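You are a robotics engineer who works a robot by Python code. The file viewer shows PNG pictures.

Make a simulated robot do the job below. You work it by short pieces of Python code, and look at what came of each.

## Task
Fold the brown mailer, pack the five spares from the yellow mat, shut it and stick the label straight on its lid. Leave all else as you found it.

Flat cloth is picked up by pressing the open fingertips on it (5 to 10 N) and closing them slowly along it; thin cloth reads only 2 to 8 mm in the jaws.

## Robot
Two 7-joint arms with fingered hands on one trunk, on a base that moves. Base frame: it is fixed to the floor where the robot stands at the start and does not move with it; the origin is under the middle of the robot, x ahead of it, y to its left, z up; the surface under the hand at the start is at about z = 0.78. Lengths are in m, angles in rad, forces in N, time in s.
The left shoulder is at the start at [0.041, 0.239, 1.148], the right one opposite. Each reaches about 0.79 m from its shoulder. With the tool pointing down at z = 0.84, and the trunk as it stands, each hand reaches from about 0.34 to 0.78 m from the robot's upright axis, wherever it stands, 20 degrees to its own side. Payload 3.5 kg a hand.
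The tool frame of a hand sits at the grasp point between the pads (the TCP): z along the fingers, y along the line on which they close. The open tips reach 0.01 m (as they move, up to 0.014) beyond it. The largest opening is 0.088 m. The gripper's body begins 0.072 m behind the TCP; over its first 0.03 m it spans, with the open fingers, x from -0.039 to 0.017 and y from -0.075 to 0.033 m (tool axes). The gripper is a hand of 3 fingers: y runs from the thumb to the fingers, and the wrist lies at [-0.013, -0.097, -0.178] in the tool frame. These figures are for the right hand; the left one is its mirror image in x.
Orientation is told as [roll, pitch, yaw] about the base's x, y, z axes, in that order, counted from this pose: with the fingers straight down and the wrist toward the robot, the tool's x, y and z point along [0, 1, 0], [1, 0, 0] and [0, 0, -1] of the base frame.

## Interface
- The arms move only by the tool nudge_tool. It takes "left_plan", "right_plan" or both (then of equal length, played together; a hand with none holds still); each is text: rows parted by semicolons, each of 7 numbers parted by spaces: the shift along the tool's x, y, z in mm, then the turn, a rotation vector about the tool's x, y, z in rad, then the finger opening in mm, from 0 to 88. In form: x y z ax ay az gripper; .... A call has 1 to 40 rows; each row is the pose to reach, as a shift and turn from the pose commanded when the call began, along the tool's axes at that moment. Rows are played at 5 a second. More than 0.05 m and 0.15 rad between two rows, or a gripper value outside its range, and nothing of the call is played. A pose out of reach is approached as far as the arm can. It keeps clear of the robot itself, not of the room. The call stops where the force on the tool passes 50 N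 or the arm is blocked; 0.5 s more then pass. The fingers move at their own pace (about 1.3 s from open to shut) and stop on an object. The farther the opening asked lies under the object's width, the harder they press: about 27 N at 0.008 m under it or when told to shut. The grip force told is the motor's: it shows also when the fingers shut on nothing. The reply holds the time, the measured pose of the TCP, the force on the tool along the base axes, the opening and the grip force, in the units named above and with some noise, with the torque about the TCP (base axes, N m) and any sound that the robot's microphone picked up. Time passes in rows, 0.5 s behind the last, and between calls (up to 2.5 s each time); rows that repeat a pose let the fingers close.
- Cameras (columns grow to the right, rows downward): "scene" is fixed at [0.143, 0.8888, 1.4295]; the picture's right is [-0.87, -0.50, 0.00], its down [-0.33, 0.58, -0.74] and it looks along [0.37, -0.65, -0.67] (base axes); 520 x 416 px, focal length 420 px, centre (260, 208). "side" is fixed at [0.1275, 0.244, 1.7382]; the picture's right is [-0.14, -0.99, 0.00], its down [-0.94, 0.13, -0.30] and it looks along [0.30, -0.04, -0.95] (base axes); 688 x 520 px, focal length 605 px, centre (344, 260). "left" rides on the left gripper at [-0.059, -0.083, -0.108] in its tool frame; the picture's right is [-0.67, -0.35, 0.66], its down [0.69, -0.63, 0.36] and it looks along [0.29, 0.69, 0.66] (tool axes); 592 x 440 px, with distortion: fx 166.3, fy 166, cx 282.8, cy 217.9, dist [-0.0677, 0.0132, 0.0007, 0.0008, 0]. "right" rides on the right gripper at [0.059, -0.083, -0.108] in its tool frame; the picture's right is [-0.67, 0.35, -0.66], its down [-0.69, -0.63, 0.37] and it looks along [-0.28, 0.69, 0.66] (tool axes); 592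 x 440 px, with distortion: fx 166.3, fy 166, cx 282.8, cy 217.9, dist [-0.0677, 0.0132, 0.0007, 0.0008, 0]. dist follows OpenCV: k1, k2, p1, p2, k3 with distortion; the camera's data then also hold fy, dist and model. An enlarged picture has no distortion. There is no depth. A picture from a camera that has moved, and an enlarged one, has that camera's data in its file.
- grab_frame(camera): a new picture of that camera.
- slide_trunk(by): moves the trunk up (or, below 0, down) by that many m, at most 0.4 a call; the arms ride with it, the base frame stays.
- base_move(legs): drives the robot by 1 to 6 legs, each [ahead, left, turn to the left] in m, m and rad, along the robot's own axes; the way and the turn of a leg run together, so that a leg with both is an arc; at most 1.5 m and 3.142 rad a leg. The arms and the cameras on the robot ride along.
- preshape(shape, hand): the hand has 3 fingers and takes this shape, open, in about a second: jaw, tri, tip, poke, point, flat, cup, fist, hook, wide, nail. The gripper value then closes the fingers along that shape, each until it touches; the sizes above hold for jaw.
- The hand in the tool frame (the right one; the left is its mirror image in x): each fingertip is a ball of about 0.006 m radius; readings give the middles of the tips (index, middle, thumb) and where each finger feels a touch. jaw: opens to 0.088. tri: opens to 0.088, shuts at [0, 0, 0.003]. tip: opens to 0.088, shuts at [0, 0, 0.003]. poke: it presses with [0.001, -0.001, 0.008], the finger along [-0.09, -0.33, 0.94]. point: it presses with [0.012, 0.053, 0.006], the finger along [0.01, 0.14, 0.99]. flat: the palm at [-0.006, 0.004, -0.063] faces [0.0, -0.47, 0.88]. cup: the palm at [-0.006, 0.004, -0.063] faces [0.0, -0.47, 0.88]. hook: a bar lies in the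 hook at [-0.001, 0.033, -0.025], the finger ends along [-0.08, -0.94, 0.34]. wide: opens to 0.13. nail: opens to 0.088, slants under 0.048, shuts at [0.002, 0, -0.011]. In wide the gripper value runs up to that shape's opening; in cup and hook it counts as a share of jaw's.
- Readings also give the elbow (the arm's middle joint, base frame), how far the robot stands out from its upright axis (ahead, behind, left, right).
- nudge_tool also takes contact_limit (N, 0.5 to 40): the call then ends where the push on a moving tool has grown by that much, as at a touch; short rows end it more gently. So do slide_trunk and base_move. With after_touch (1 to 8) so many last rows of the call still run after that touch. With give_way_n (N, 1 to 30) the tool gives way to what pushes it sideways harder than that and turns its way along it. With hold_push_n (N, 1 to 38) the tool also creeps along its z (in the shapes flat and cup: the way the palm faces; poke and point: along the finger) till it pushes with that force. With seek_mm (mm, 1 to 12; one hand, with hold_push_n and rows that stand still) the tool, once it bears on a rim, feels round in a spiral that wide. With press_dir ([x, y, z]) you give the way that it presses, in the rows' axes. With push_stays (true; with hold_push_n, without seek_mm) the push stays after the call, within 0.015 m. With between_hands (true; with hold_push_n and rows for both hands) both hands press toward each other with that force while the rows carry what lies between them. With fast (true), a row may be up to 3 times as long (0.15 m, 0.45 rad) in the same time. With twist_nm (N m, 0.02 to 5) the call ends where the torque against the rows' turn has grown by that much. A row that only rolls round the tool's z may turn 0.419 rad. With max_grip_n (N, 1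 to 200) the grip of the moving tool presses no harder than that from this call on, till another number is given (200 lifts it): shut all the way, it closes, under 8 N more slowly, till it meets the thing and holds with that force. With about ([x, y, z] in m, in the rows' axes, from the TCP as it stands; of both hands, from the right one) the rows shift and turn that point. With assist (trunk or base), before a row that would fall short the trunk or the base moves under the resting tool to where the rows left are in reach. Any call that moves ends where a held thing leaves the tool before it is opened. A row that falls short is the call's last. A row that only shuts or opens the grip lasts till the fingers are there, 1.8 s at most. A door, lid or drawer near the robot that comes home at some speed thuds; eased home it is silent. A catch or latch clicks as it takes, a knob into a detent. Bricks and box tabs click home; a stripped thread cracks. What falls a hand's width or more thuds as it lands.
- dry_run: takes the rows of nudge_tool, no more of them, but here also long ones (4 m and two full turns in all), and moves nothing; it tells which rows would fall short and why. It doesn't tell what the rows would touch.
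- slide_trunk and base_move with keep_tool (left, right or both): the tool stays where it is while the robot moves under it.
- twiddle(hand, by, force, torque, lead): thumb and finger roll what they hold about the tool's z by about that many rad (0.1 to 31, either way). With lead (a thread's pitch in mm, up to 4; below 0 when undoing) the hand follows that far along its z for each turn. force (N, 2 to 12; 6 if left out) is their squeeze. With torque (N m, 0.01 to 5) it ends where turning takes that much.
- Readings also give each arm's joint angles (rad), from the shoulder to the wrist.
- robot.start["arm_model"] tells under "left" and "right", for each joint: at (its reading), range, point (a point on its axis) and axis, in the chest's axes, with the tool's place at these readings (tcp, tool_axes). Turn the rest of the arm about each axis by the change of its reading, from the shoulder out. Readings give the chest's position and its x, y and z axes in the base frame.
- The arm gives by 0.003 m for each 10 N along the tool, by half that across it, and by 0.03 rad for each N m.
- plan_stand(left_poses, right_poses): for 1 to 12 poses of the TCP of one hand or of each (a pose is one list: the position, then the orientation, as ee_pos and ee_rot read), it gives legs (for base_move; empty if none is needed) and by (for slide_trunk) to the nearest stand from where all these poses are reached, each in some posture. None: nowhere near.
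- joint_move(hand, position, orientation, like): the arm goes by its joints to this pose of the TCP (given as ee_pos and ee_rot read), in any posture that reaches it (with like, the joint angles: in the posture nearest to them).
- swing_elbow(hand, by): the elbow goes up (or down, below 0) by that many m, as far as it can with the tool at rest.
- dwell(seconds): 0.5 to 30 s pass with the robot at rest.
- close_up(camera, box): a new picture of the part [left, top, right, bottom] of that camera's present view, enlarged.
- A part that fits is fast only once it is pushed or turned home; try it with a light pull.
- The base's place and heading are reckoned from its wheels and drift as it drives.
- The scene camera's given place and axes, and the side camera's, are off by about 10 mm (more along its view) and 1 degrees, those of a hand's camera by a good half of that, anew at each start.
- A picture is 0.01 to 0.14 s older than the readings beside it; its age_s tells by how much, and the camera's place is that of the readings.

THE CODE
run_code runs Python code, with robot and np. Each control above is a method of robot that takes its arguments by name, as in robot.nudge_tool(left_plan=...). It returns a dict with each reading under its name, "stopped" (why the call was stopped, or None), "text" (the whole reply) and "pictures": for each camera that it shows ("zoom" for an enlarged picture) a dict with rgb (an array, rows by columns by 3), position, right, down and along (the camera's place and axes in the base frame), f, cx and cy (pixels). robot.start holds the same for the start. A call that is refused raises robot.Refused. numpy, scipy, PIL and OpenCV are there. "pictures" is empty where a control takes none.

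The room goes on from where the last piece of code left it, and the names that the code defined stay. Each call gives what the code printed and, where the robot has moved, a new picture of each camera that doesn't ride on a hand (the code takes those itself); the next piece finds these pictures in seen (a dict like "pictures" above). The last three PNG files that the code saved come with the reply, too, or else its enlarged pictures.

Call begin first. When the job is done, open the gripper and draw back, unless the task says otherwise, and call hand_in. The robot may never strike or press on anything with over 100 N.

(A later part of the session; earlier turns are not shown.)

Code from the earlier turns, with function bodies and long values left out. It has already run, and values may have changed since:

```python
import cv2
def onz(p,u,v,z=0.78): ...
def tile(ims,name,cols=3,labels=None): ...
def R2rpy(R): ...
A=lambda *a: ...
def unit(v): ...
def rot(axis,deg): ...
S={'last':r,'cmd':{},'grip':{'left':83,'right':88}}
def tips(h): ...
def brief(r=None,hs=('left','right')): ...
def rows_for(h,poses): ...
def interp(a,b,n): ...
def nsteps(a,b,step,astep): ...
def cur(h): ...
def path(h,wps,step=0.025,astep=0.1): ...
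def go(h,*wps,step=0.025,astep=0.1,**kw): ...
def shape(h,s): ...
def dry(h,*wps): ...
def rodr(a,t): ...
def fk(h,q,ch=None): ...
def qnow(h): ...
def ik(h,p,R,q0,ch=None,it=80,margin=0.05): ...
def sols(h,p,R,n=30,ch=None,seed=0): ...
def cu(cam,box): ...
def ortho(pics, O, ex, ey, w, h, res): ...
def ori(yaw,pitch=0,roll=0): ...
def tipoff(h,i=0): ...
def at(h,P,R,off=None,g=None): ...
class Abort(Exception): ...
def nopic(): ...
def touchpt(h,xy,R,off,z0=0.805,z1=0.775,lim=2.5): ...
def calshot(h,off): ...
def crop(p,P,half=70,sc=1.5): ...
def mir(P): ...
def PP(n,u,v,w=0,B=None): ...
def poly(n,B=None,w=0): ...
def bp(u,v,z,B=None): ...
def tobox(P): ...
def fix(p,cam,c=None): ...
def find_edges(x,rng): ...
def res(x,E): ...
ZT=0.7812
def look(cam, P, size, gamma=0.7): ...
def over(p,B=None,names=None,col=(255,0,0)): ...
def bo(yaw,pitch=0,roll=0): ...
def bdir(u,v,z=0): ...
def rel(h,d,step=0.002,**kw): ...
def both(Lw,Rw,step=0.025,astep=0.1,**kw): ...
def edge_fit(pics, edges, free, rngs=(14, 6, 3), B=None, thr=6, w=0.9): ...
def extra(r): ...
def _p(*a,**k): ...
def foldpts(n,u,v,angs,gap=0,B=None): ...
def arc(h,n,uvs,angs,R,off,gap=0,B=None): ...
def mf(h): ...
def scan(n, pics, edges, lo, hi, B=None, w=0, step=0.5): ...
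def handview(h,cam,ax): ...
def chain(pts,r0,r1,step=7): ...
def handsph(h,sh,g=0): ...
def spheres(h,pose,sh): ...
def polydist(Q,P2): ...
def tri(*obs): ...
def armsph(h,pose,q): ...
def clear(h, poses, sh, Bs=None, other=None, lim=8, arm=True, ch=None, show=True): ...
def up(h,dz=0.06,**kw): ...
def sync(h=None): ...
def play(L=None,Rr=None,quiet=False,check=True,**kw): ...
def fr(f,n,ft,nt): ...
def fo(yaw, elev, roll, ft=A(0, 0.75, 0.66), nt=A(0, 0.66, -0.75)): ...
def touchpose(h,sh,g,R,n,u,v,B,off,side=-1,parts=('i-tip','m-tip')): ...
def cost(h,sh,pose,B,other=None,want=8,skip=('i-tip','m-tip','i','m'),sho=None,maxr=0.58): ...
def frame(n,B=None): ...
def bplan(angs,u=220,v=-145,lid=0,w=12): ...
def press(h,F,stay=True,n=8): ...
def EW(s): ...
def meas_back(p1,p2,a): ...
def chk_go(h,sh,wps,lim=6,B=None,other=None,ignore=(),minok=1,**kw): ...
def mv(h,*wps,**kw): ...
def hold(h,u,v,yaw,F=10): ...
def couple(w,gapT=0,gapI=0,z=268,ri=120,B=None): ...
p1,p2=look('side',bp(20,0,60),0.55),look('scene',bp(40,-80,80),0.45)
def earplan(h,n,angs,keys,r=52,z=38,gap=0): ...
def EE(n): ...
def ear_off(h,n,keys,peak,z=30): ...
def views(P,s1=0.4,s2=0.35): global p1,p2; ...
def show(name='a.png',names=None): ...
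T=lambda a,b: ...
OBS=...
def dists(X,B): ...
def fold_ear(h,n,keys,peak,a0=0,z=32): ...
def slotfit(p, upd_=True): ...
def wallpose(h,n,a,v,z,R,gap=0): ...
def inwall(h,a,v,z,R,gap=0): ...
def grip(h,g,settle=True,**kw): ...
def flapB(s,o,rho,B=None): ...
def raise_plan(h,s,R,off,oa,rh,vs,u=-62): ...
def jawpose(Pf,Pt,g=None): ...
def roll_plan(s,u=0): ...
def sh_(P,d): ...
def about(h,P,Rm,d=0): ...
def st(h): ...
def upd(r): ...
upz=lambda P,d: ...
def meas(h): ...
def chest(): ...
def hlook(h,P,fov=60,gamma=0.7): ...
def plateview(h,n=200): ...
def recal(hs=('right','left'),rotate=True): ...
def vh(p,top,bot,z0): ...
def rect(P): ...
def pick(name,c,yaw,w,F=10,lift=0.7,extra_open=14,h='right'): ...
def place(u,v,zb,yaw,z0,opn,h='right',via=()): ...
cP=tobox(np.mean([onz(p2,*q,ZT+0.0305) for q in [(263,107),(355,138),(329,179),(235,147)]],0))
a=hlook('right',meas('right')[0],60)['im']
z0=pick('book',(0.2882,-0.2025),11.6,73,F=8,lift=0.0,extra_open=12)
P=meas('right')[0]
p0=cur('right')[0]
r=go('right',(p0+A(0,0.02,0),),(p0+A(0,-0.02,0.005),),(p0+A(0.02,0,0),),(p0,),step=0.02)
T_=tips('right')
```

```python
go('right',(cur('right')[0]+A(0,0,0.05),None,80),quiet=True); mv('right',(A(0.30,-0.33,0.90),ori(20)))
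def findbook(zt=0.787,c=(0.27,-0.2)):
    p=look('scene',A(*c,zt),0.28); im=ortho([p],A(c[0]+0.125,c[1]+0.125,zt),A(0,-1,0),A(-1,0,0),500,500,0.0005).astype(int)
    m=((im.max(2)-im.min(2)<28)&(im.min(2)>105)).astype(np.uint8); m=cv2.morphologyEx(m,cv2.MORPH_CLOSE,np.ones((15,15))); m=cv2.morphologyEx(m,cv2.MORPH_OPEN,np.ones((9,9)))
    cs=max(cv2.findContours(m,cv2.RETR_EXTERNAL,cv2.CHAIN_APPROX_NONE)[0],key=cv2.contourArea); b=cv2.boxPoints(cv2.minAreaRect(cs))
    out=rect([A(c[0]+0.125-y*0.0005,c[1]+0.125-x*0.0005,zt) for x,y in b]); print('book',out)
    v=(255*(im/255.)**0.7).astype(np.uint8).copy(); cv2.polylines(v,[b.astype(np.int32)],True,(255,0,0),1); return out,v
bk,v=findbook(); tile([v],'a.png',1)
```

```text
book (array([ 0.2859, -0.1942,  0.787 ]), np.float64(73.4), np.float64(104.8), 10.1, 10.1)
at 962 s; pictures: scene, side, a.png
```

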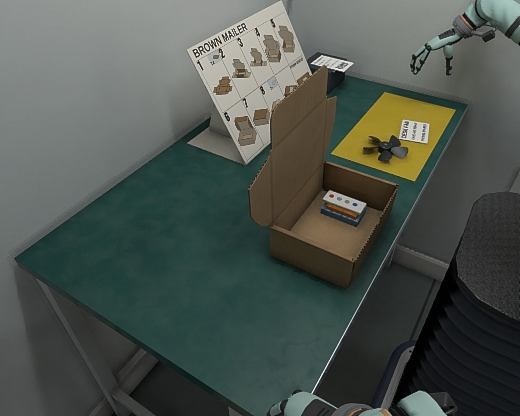

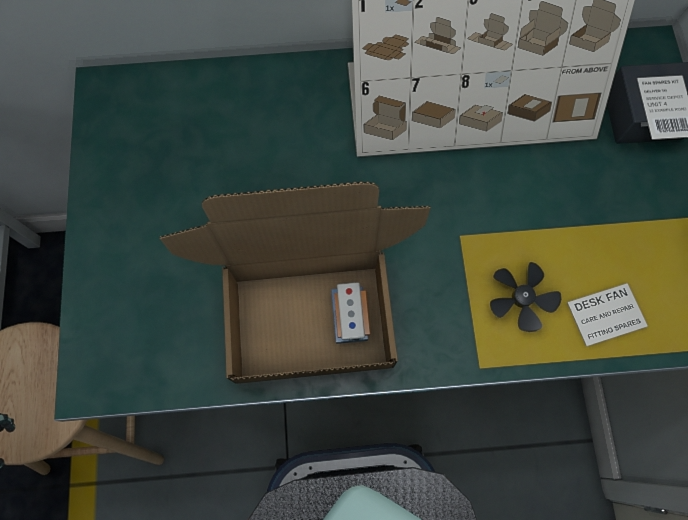

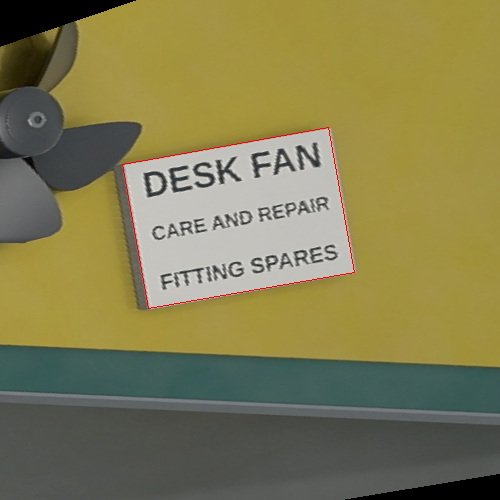

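```python
c=bk[0][:2]; R=ori(10.1)
mv('right',(A(*c,0.86),R,85),(A(*c,0.803),R,85))
go('right',(A(*c,0.785),R),step=0.0015,contact_limit=1.6,quiet=True); zt=meas('right')[0][2]; print(zt)
r=grip('right',69,max_grip_n=3,quiet=True); brief(r,('right',))
r=go('right',(A(0.28,-0.215,zt+0.0004),R),(A(0.272,-0.215,zt+0.0004),ori(87.3)),step=0.003,astep=0.04,contact_limit=6)
grip('right',86,quiet=True); up('right',0.05); mv('right',(A(0.33,-0.33,0.90),ori(30)))
bk,v=findbook(); tile([v],'a.png',1)
```

```text
STOP: stopped in row 11 (right hand): touch
0.7922
R [ 0.2843 -0.198   0.7922] rpy [ 0.1 -0.1 10.1] F [-1.0, 0.1, 1.2] w 0.0721 g 2.6 {'mean force': [-0.68, -0.05, 1.92], 'touch': [None, [-0.0093, 0.0409, 0.0078], [-0.0001, -0.0351, 0.0059]]}
R [ 0.2731 -0.2186  0.7931] rpy [ 0.  -0.3 87. ] F [1.4, 0.5, 5.3] w 0.0673 g 0.1 {'touch': [[0.0057, 0.0457, 0.0081], [-0.0093, 0.0447, 0.009], [-0.0002, -0.041, 0.0079]]}
book (array([ 0.2754, -0.212 ,  0.787 ]), np.float64(73.9), np.float64(104.5), 53.3, 53.3)
at 992 s; pictures: scene, side, a.png
```

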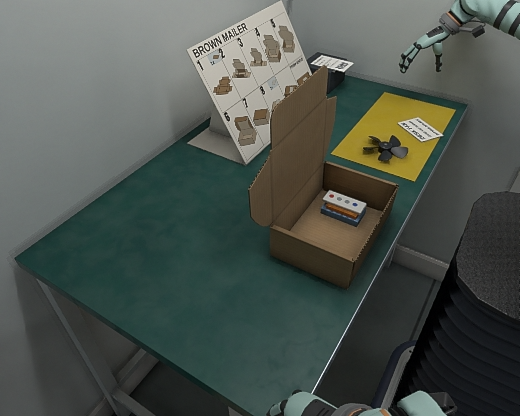

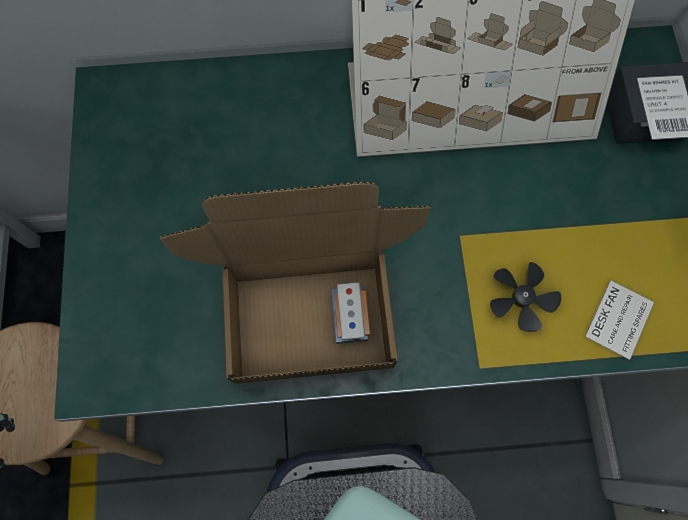

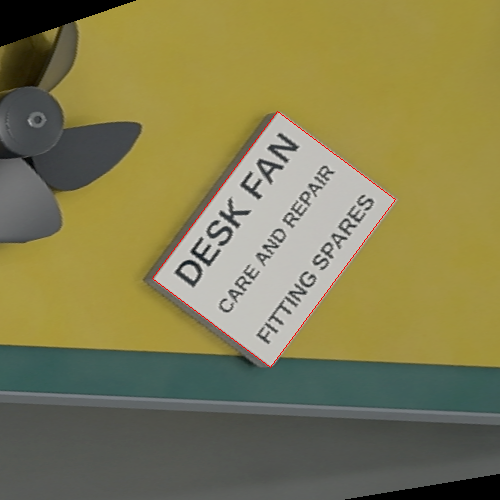

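```python
c=bk[0][:2]; R=ori(53.3)
mv('right',(A(*c,0.86),R,85),(A(*c,0.803),R,85))
go('right',(A(*c,0.785),R),step=0.0015,contact_limit=1.6,quiet=True); zt=meas('right')[0][2]; print(zt)
go('right',(A(*c,zt+0.0012),R),quiet=True)
r=grip('right',66,max_grip_n=3,quiet=True); brief(r,('right',))
r=go('right',(A(0.27,-0.212,zt+0.0018),ori(89)),step=0.003,astep=0.05,contact_limit=6)
grip('right',86,quiet=True); up('right',0.05); mv('right',(A(0.33,-0.33,0.90),ori(30)))
bk,v=findbook(); tile([v],'a.png',1)
```

```text
STOP: stopped in row 10 (right hand): touch
0.7918
R [ 0.2767 -0.2142  0.7939] rpy [-0.2  0.2 53.3] F [-0.3, 0.2, 3.8] w 0.0664 g 2.8 {'mean force': [-0.15, -0.47, 2.94], 'touch': [None, [-0.0093, 0.0352, 0.0078], [-0.0005, -0.0374, 0.0077]]}
R [ 0.2698 -0.2144  0.7951] rpy [-0.1 -0.3 89. ] F [-0.5, 0.0, 1.5] w 0.0656 g 0.3 {'touch': [[0.0056, 0.0433, 0.0085], [-0.0065, 0.0374, 0.0098], [-0.0015, -0.0412, 0.0071]]}
book (array([ 0.2748, -0.2117,  0.787 ]), np.float64(73.8), np.float64(104.5), 64.4, 64.4)
at 1011 s; pictures: scene, side, a.png
```

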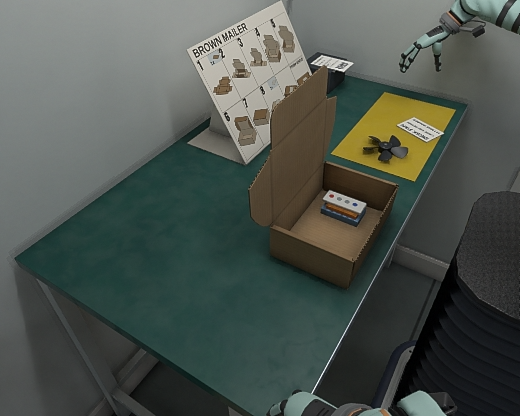

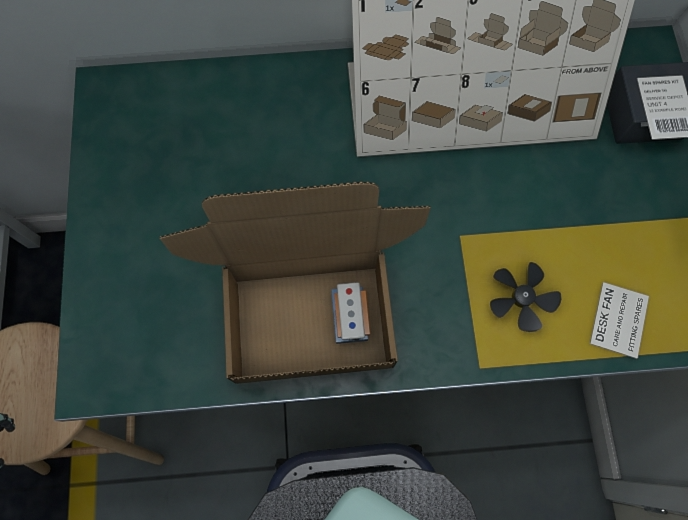

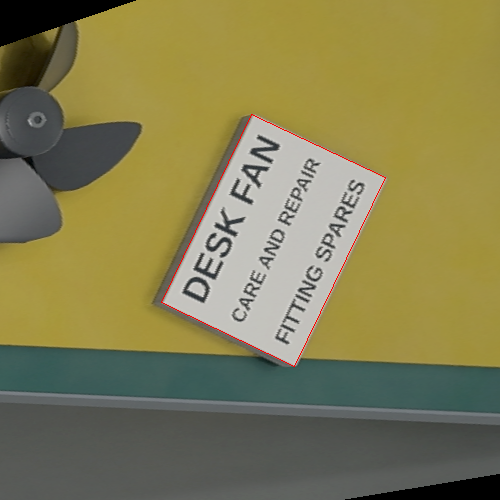

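```python
c=bk[0][:2]; R=ori(66)
mv('right',(A(*c,0.86),R,81),(A(*c,0.803),R,81)); upd(robot.dwell(seconds=0.5)); print(S['last']['right_gripper_width'])
go('right',(A(*c,0.785),R),step=0.0015,contact_limit=1.6,quiet=True); zt=meas('right')[0][2]; print(zt)
r=go('right',(A(*c,zt+0.0008),R),(A(*c,zt+0.0008),ori(110)),step=0.003,astep=0.05,contact_limit=5)
go('right',(None,ori(95)),quiet=True); up('right',0.05); mv('right',(A(0.33,-0.33,0.90),ori(30)))
bk,v=findbook(); tile([v],'a.png',1)
```

```text
0.0808
  STOP: stopped in row 11 (right hand): touch
0.7913
R [ 0.2749 -0.2126  0.7929] rpy [  0.2  -0.1 109.8] F [-0.3, -0.2, 1.7] w 0.0809 g 0.1 {'touch': [None, None, [-0.0017, -0.0446, 0.0076]]}
book (array([ 0.2755, -0.2104,  0.787 ]), np.float64(73.7), np.float64(104.4), 79.0, 79.0)
at 1026 s; pictures: scene, side, a.png
```

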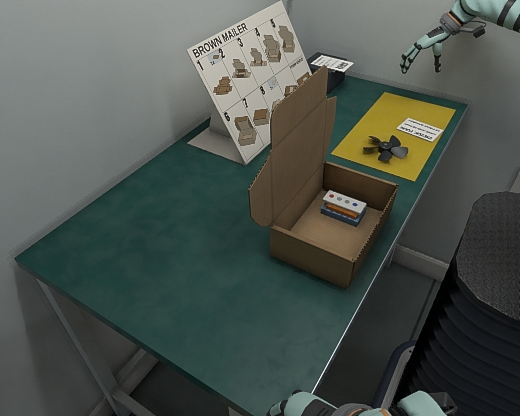

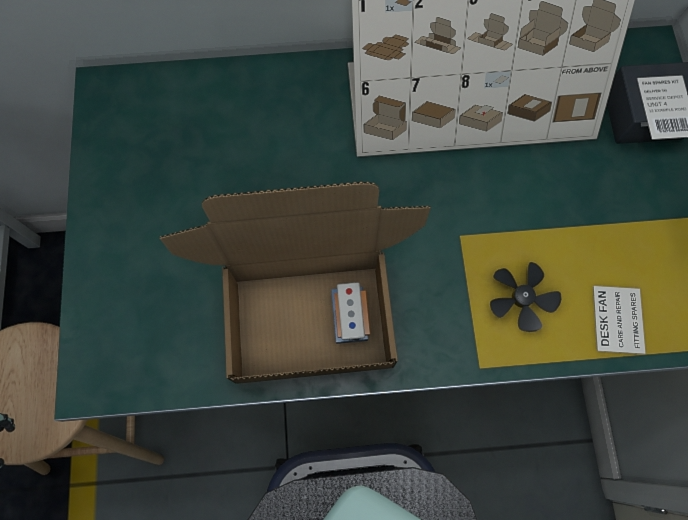

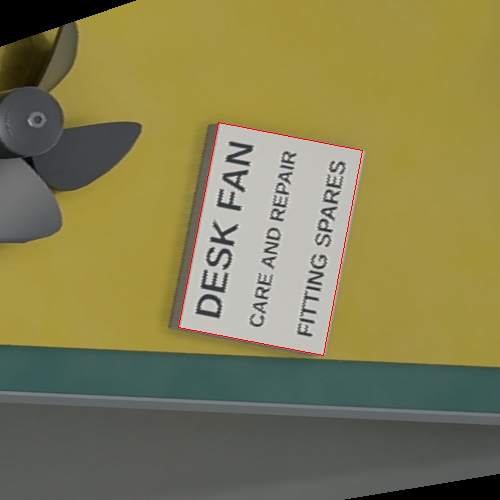

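```python
R=ori(-2.6,13); FO=A(-0.002,0.0497,0.0025); dn=A(-0.999,0.045,0)
P=A(0.3266+0.016,-0.2135,0.79)
mv('right',at('right',P+A(0,0,0.06),R,FO,88),at('right',P+A(0,0,0.012),R,FO,88))
go('right',at('right',P+A(0,0,-0.008),R,FO),step=0.0015,contact_limit=1.6,quiet=True); print(tips('right'))
go('right',(cur('right')[0]+A(0,0,0.0003),),quiet=True)
r=go('right',(cur('right')[0]+dn*0.055,),step=0.003,contact_limit=5); print(tips('right'))
p=look('scene',A(0.23,-0.21,0.787),0.2); bk,v=findbook(); tile([v,p['im']],'a.png',2)
```

```text
STOP: stopped in row 11 (right hand): touch
[[ 0.3415 -0.2054  0.7892]
 [ 0.3421 -0.2191  0.788 ]
 [ 0.2456 -0.2061  0.8137]]
R [ 0.2411 -0.2091  0.8045] rpy [-0.1 12.6 -2.5] F [1.6, 0.5, 2.4] w 0.0822 g 0.1 {'touch': [[0.0042, 0.0502, 0.0066], [-0.0073, 0.0485, 0.0071], None]}
[[ 0.2879 -0.2035  0.7919]
 [ 0.2891 -0.2179  0.7894]
 [ 0.191  -0.2038  0.8154]]
book (array([ 0.2346, -0.202 ,  0.787 ]), np.float64(74.1), np.float64(104.7), 73.1, 73.1)
at 1035 s; pictures: scene, side, a.png
```

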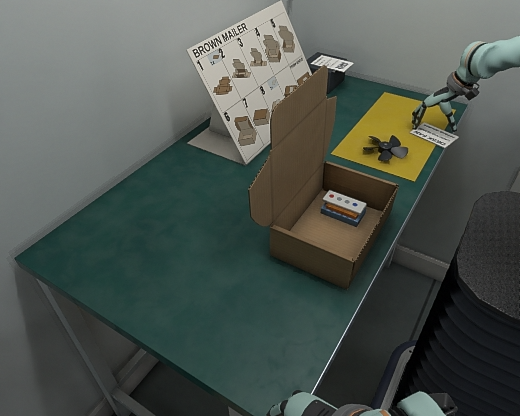

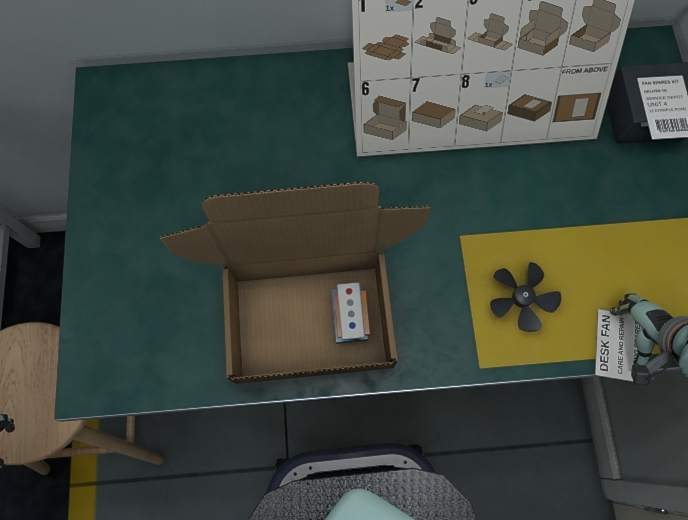

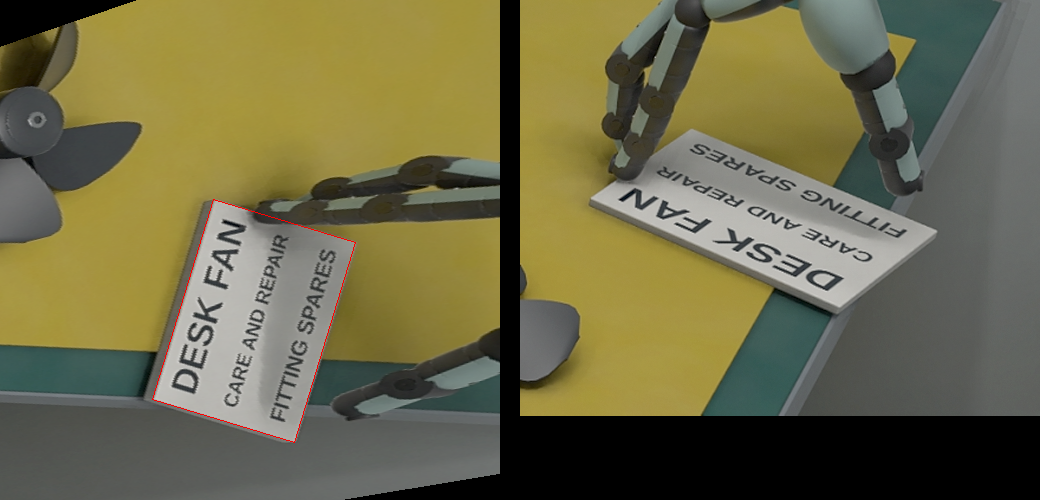

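```python
go('right',(cur('right')[0]+A(0.018,0,0.002),),quiet=True,step=0.005)
P=A(0.306,-0.1965,0.79); z=cur('right')[0][2]
q=at('right',P,R,FO); go('right',(A(q[0][0],q[0][1],z),R),quiet=True,step=0.005)
go('right',(cur('right')[0]+A(0,0,-0.008),),step=0.0015,contact_limit=1.6,quiet=True)
go('right',(cur('right')[0]+A(0,0,0.0005),),quiet=True)
for d in (0.02,):
    r=go('right',(cur('right')[0]+dn*d,),step=0.002,contact_limit=5,quiet=True); print(tips('right')[0]); bk,v=findbook()
while bk[0][0]>0.2165:
    d=min(0.008,bk[0][0]-0.2145); r=go('right',(cur('right')[0]+dn*d,),step=0.002,contact_limit=5,quiet=True); old=bk[0][0]; bk,v=findbook()
    if old-bk[0][0]<0.001: break
p=look('scene',A(0.22,-0.21,0.787),0.2); tile([v,p['im']],'a.png',2)
```

```text
STOP: stopped in row 4 (right hand): touch
[ 0.2859 -0.1876  0.7902]
book (array([ 0.2268, -0.2029,  0.787 ]), np.float64(74.1), np.float64(104.5), 75.0, 75.0)
book (array([ 0.2196, -0.2025,  0.787 ]), np.float64(74.1), np.float64(104.5), 75.2, 75.2)
book (array([ 0.2151, -0.2025,  0.787 ]), np.float64(74.1), np.float64(104.5), 75.7, 75.7)
at 1045 s; pictures: scene, side, a.png
```

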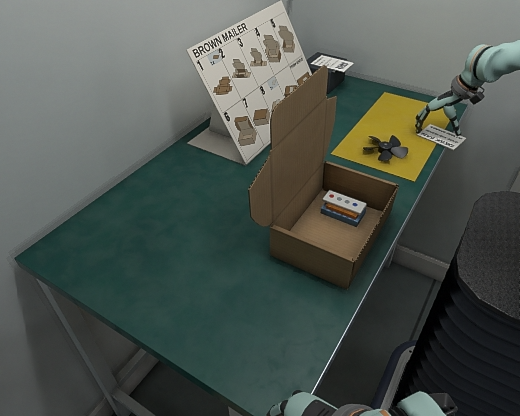

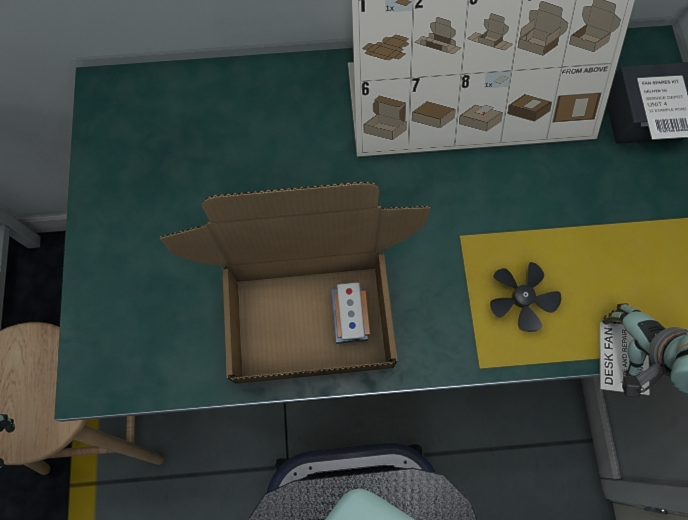

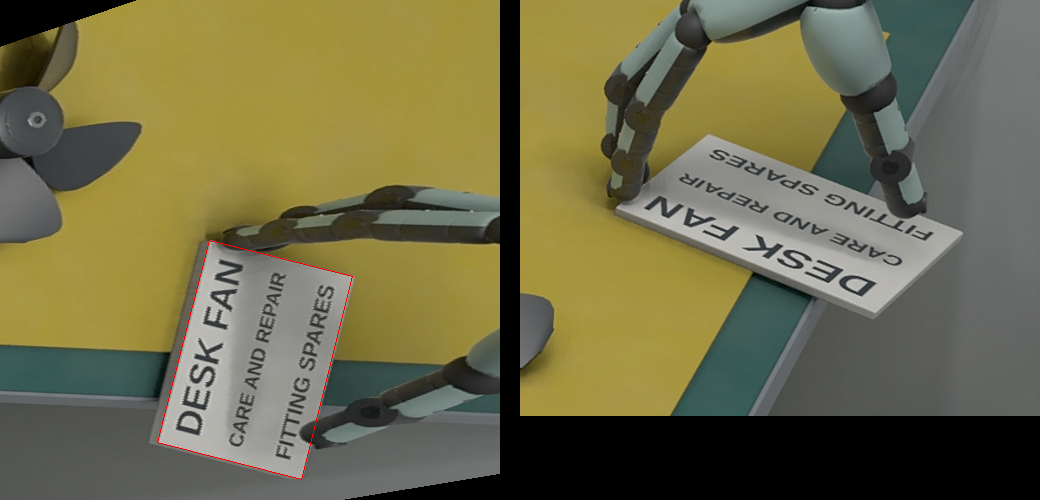

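```python
r=go('right',(cur('right')[0]+dn*0.006,),step=0.002,contact_limit=5,quiet=True)
go('right',(cur('right')[0]+A(0.008,0,0.002),),quiet=True,step=0.004); up('right',0.06); mv('right',(A(0.40,-0.05,0.92),ori(10)))
bk,v=findbook(); pE=look('side',A(0.205,-0.2,0.785),0.17); pF=look('scene',A(0.2,-0.2,0.785),0.14); tile([pE['im'],pF['im']],'a.png',2); print(S['last']['right_elbow'])
```

```text
book (array([ 0.2104, -0.2001,  0.787 ]), np.float64(71.2), np.float64(117.6), 66.7, 66.7)
[0.0948, -0.2699, 1.0631]
at 1051 s; pictures: scene, side, a.png
```

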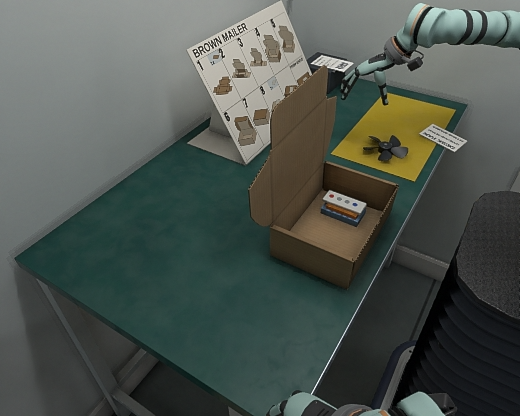

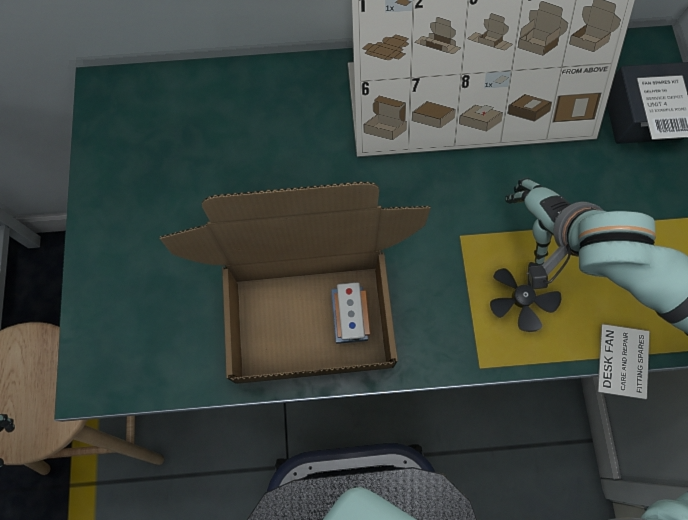

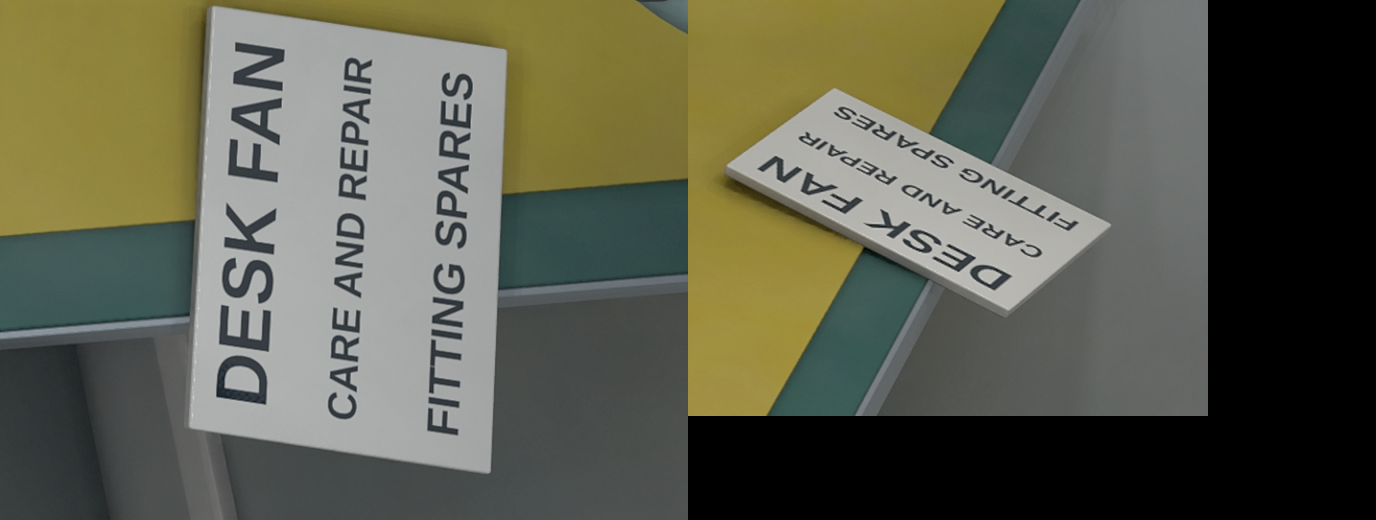

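```python
K4=[tri((pE,*a),(pF,*b)) for a,b in (((213,6),(38,166)),((507,49),(147,88)),((491,472),(423,225)),((193,427),(317,310)))]
print(np.array(K4)); e0,e1_=onz(pE,0,338,ZT),onz(pE,688,280,ZT); print(e0,e1_)
ax=unit((K4[0]+K4[1]-K4[2]-K4[3])); sy=unit(K4[0]+K4[3]-K4[1]-K4[2]); sy[2]=0; sy=unit(sy); yaw=np.degrees(np.arctan2(sy[1],sy[0])); print(ax,yaw)
G=(K4[2]+K4[3])/2+ax*0.0115; G[2]-=0.002+0.0015
R=ori(yaw); Pg=G+A(0,0,0.003); print('grip at',Pg)
ne=unit(A(*(e1_-e0)[[1,0]]*[1,-1],0)); print('middle finger from edge',[round(float(((Pg+R@A(-0.009,y,0.003))-e0)@ne*1000),1) for y in (0.042,0.048)])
mv('right',(Pg+A(0.02,0,0.1),R,86),(Pg+A(0,0,0.025),R,86)); upd(robot.dwell(seconds=0.5))
r=go('right',(Pg,R),step=0.002,contact_limit=1.5); print(tips('right'))
tile([look('scene',Pg,0.14)['im'],hlook('right',Pg,60)['im']],'a.png',2)
```

```text
[[ 0.2705 -0.1818  0.7902]
 [ 0.2504 -0.2522  0.7894]
 [ 0.1506 -0.2242  0.7799]
 [ 0.171  -0.1546  0.7805]]
[ 0.1974 -0.1126  0.7812] [ 0.1896 -0.2848  0.7812]
[ 0.9597 -0.2654  0.0921] 73.8673344406408
grip at [ 0.1718 -0.1925  0.7808]
middle finger from edge [3.4, 2.0]
  STOP: stopped in row 9 (right hand): touch
R [ 0.1732 -0.1944  0.7905] rpy [ 0.1 -0.2 74.1] F [-0.3, 0.0, 1.0] w 0.0803 g 0.1 
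[[ 0.1815 -0.1434  0.7888]
 [ 0.1953 -0.1468  0.7873]
 [ 0.1591 -0.2394  0.7898]]
at 1057 s; pictures: scene, side, a.png
```

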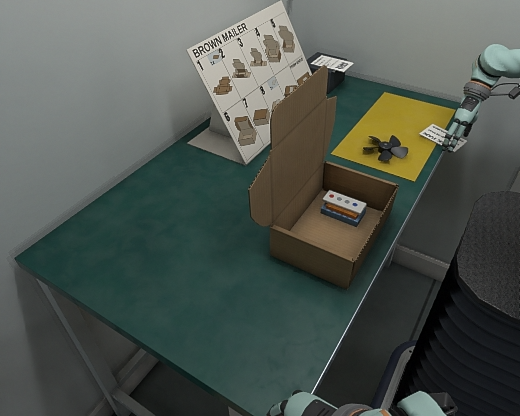

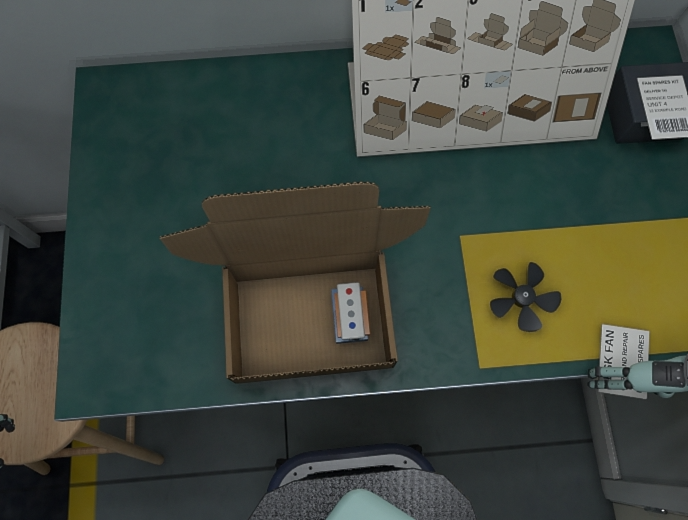

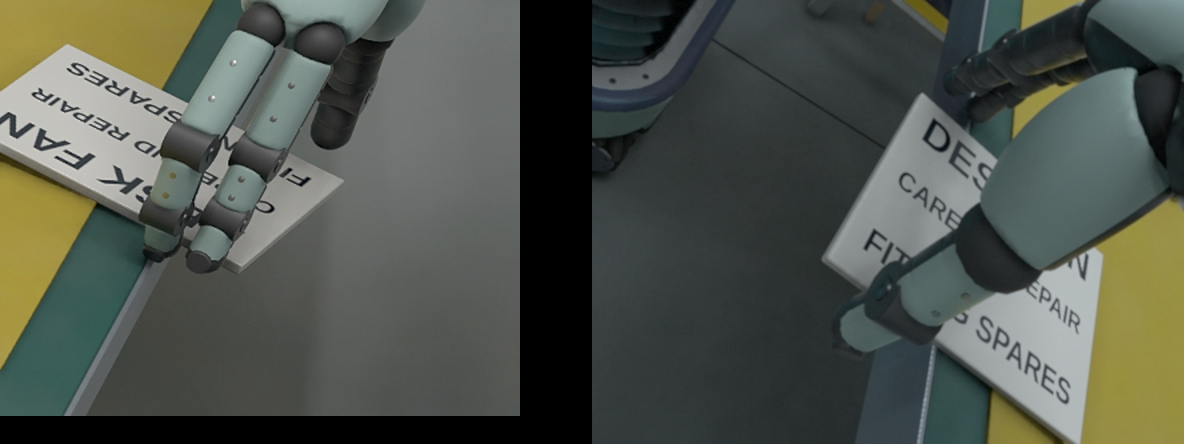

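```python
go('right',(cur('right')[0]+A(0,0,0.003),),quiet=True)
q=Pg-ax*0.0075+A(0,0,0.0015)
go('right',(A(q[0],q[1],cur('right')[0][2]),R),quiet=True,step=0.003)
r=go('right',(q,R),step=0.002,contact_limit=1.5); print(tips('right'))
if not r['stopped']:
    dd=unit(e1_-e0); r=go('right',(q+dd*0.023+A(0.002,0,0),ori(yaw+12)),step=0.002,astep=0.02,contact_limit=3)
    go('right',(cur('right')[0]-dd*0.005,),quiet=True,step=0.002)
up('right',0.05); mv('right',(A(0.40,-0.05,0.92),ori(10)))
pE=look('side',A(0.205,-0.2,0.785),0.17); pF=look('scene',A(0.2,-0.2,0.785),0.14); tile([pE['im'],pF['im']],'a.png',2)
```

```text
R [ 0.1655 -0.1933  0.7805] rpy [-0.1 -0.3 74.1] F [0.3, -0.3, -0.2] w 0.0803 g 0.1 
[[ 0.1738 -0.1423  0.7788]
 [ 0.1877 -0.1457  0.7775]
 [ 0.1513 -0.2383  0.7797]]
R [ 0.1667 -0.2149  0.7828] rpy [ 0.1  0.2 86.1] F [0.0, -0.9, 0.5] w 0.0803 g 0.1
at 1069 s; pictures: scene, side, a.png
```

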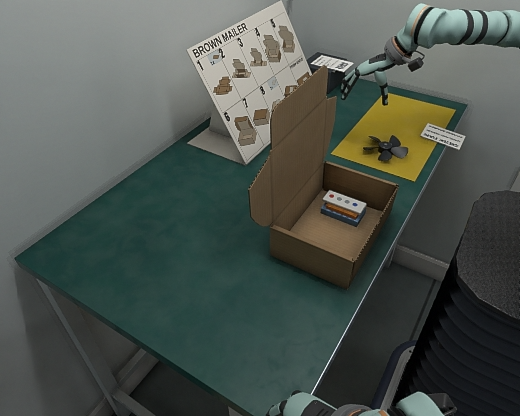

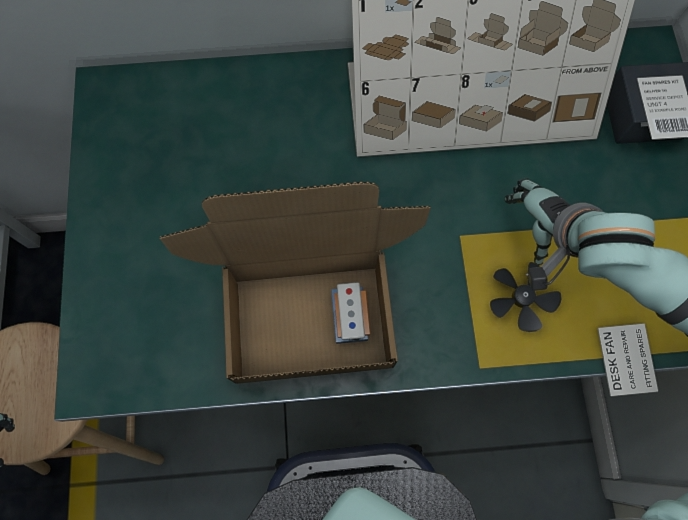

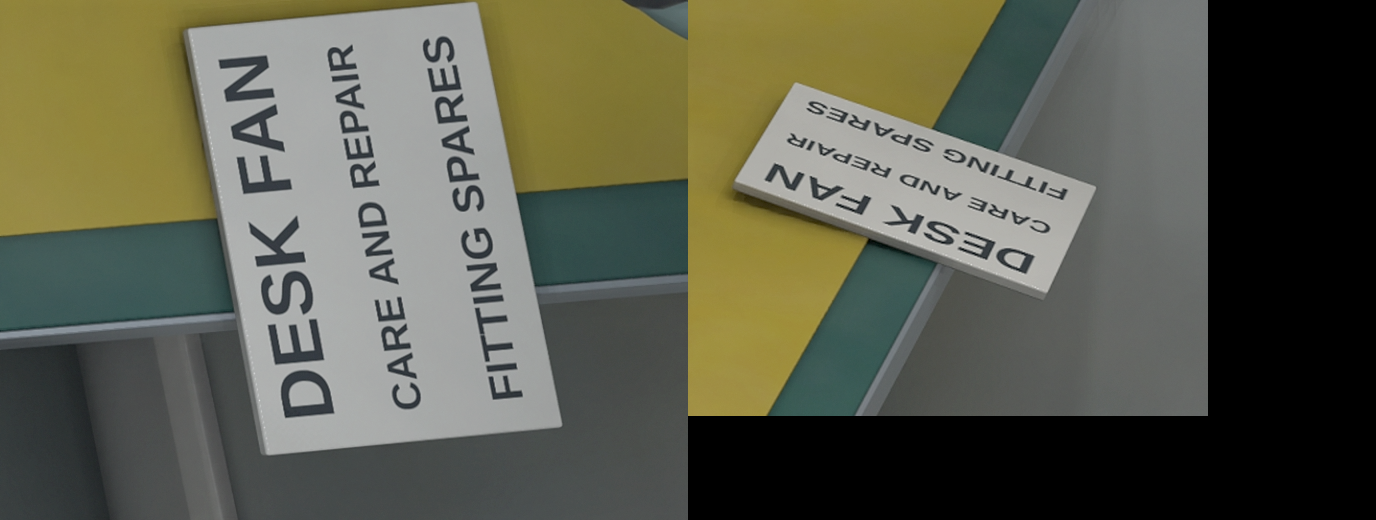

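```python
K4=[tri((pE,*a),(pF,*b)) for a,b in (((188,29),(46,182)),((477,2),(107,83)),((562,426),(408,186)),((266,454),(358,292)))]
print(np.array(K4))
ax=unit((K4[0]+K4[1]-K4[2]-K4[3])); sy=unit(K4[0]+K4[3]-K4[1]-K4[2]); sy[2]=0; sy=unit(sy); yaw=np.degrees(np.arctan2(sy[1],sy[0])); print(ax,yaw)
G=(K4[2]+K4[3])/2+ax*0.013; G[2]-=0.002+0.001
R=fr(sy,-ax,A(0,1,0),A(1,0,0)); Pg=G-R[:,2]*0.003; print('grip at',Pg,np.degrees(R2rpy(R)))
mv('right',(Pg+A(0.02,0,0.1),R,88),(Pg+A(0,0,0.025),R,88)); upd(robot.dwell(seconds=0.5))
r=go('right',(Pg+A(0,0,0.012),R),step=0.003,quiet=True)
r=go('right',(Pg,R),step=0.002,contact_limit=1.5); print(tips('right'))
assert not r['stopped']
r=grip('right',0,max_grip_n=12,quiet=True); brief(S['last'],('right',)); print(S['last']['right_fingertips'])
r=go('right',(cur('right')[0]+A(0,0,0.004),),(cur('right')[0]+A(0.004,0,0.013),),step=0.002); print(S['last']['right_fingertips'])
tile([look('scene',Pg+A(0.03,0,0.01),0.16)['im'],hlook('right',Pg+A(0,0,0.013),60)['im']],'a.png',2)
```

```text
[[ 0.2658 -0.1745  0.7894]
 [ 0.2631 -0.2477  0.79  ]
 [ 0.1592 -0.2436  0.7818]
 [ 0.1618 -0.1703  0.7814]]
[ 0.9962 -0.0401  0.0778] 87.91957679005836
grip at [ 0.1732 -0.2074  0.7826] [-4.4608  0.     87.9196]
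R [ 0.1748 -0.2096  0.7822] rpy [-4.5  0.  88.2] F [0.9, -0.4, -1.0] w 0.0867 g 0.0 
[[ 0.1712 -0.1579  0.7799]
 [ 0.1844 -0.157   0.7808]
 [ 0.1727 -0.2571  0.7808]]
R [ 0.1748 -0.2096  0.7823] rpy [-4.5  0.  88.2] F [0.2, -0.3, -0.2] w 0.0691 g 11.9 {'mean force': [0.04, -0.06, 0.22], 'touch': [[0.0057, 0.0361, 0.0028], [-0.0093, 0.0361, 0.0039], [0.0002, -0.038, 0.0006]]}
[[0.0043, 0.0393, 0.0032], [-0.0089, 0.0396, 0.0034], [-0.0001, -0.0424, 0.0031]]
R [ 0.1789 -0.2101  0.7939] rpy [-4.5  0.  88.2] F [0.3, -0.1, 0.0] w 0.0691 g 11.9 {'touch': [[0.0056, 0.0363, 0.003], [-0.009, 0.0361, 0.0032], [0.0002, -0.0384, 0.0001]]}
[[0.0043, 0.0393, 0.0032], [-0.0089, 0.0396, 0.0034], [-0.0001, -0.0424, 0.0031]]
at 1080 s; pictures: scene, side, a.png
```

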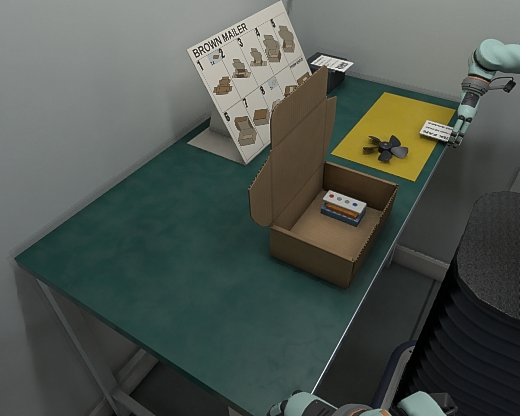

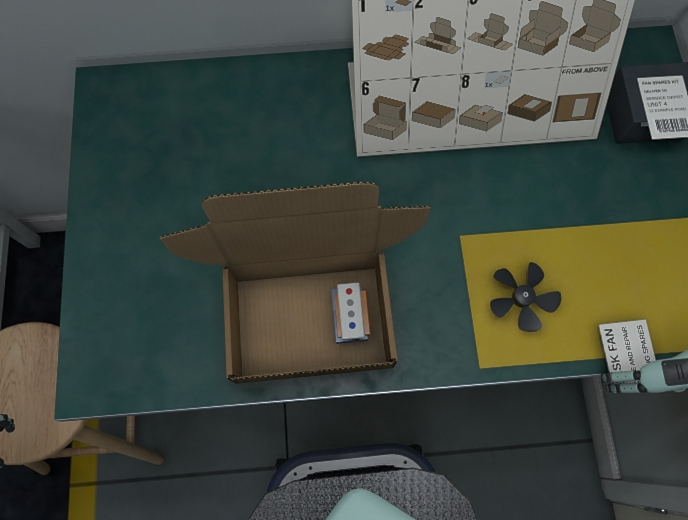

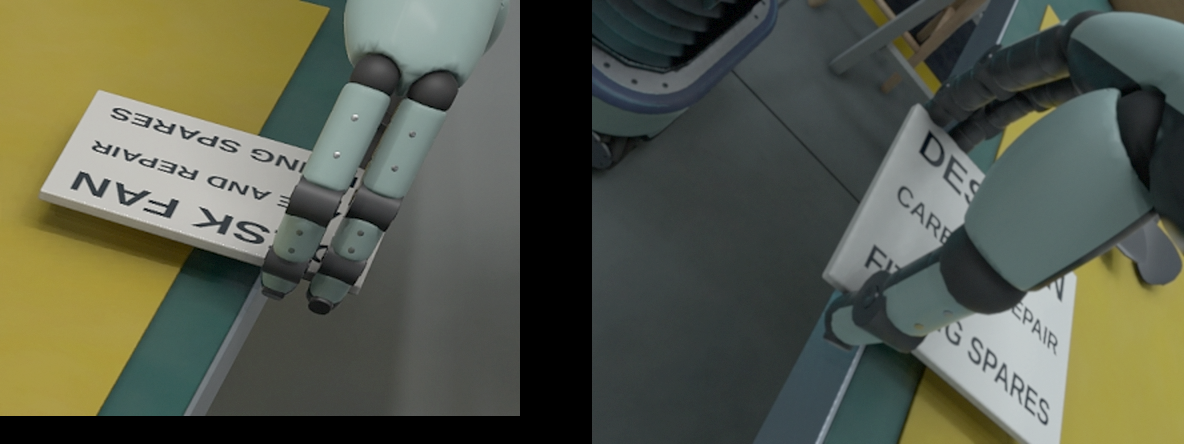

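```python
p0=cur('right')[0]+A(0.06,-0.02,0.008); R=ori(88)
r=go('right',(p0,R),step=0.006,quiet=True)
r=go('right',(p0+A(0,0.02,0),),(p0+A(0,-0.02,0.005),),(p0+A(0.02,0,0),),(p0,),step=0.02); print(r['right_fingertips'])
assert not r['stopped'] and r['right_gripper_width']>0.066
r=go('right',(p0+A(0.03,0,0.01),ori(10)),step=0.01,astep=0.07,quiet=True)
r=mv('right',(A(0.28,-0.2,0.905),ori(5)),(bp(0,-150,122),bo(0)),(bp(5,82,118),bo(0)),step=0.014); brief(r,('right',))
views(bp(0,30,60),0.35,0.35); tile([p1['im'],p2['im']],'a.png',2)
```

```text
R [ 0.2387 -0.2307  0.8005] rpy [ 0.1  0.3 87.7] F [-0.2, 1.5, 0.2] w 0.0663 g 12.0 {'touch': [[0.0042, 0.0366, 0.0029], [-0.0087, 0.0356, 0.0026], [0.0006, -0.0379, 0.001]]}
[[0.0038, 0.0387, 0.0027], [-0.0089, 0.0396, 0.0034], [-0.0002, -0.0416, 0.0026]]
R [0.3401 0.3513 0.8998] rpy [ 0.2  0.2 -1.8] F [-0.5, -0.3, 0.0] w 0.0679 g 12.2 {'touch': [[0.0052, 0.036, 0.0022], [-0.0091, 0.0365, 0.0028], [-0.0003, -0.0379, 0.0006]]}
at 1100 s; pictures: scene, side, a.png
```

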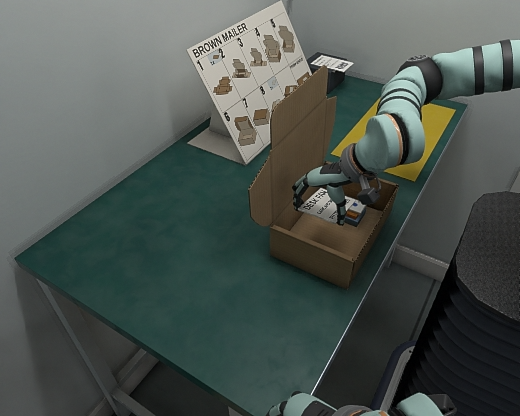

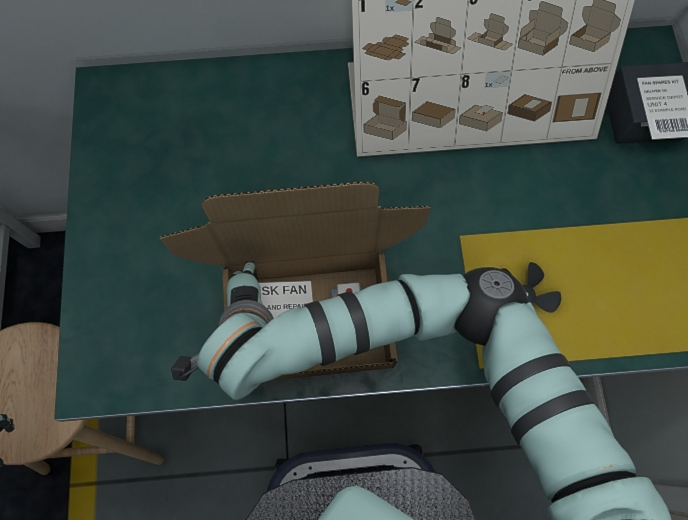

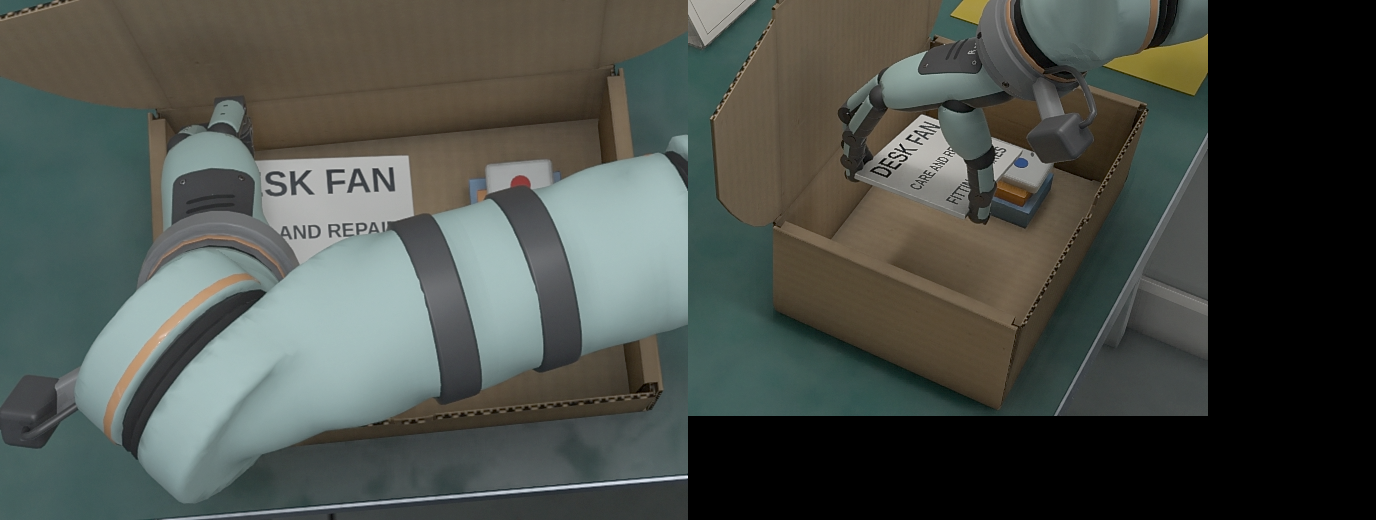

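```python
mv('right',(bp(11,82,24),bo(0)),step=0.012,contact_limit=3); print(S['last']['right_elbow'])
r=go('right',(bp(11,82,6),bo(0)),step=0.0012,contact_limit=1.8,quiet=True); print(tobox(meas('right')[0]))
grip('right',80,quiet=True); go('right',(bp(11,82,35),bo(0)),step=0.005,quiet=True); mv('right',(bp(5,70,120),bo(0)),(bp(0,-150,130),bo(20)),(A(0.42,-0.05,0.91),ori(20)))
views(bp(0,0,20),0.35,0.35); tile([p1['im'],p2['im']],'a.png',2)
shape('right','tip'); sync('right'); grip('right',42,quiet=True); print(S['last']['right_fingertips'])
```

```text
[0.2468, 0.0502, 0.9964]
  STOP: stopped in row 13 (right hand): touch
[10.864  80.8089 11.7   ]
[[-0.0001, 0.027, 0.003], [-0.008, -0.004, -0.0391], [0.0001, -0.0282, 0.0026]]
at 1120 s; pictures: scene, side, a.png
```

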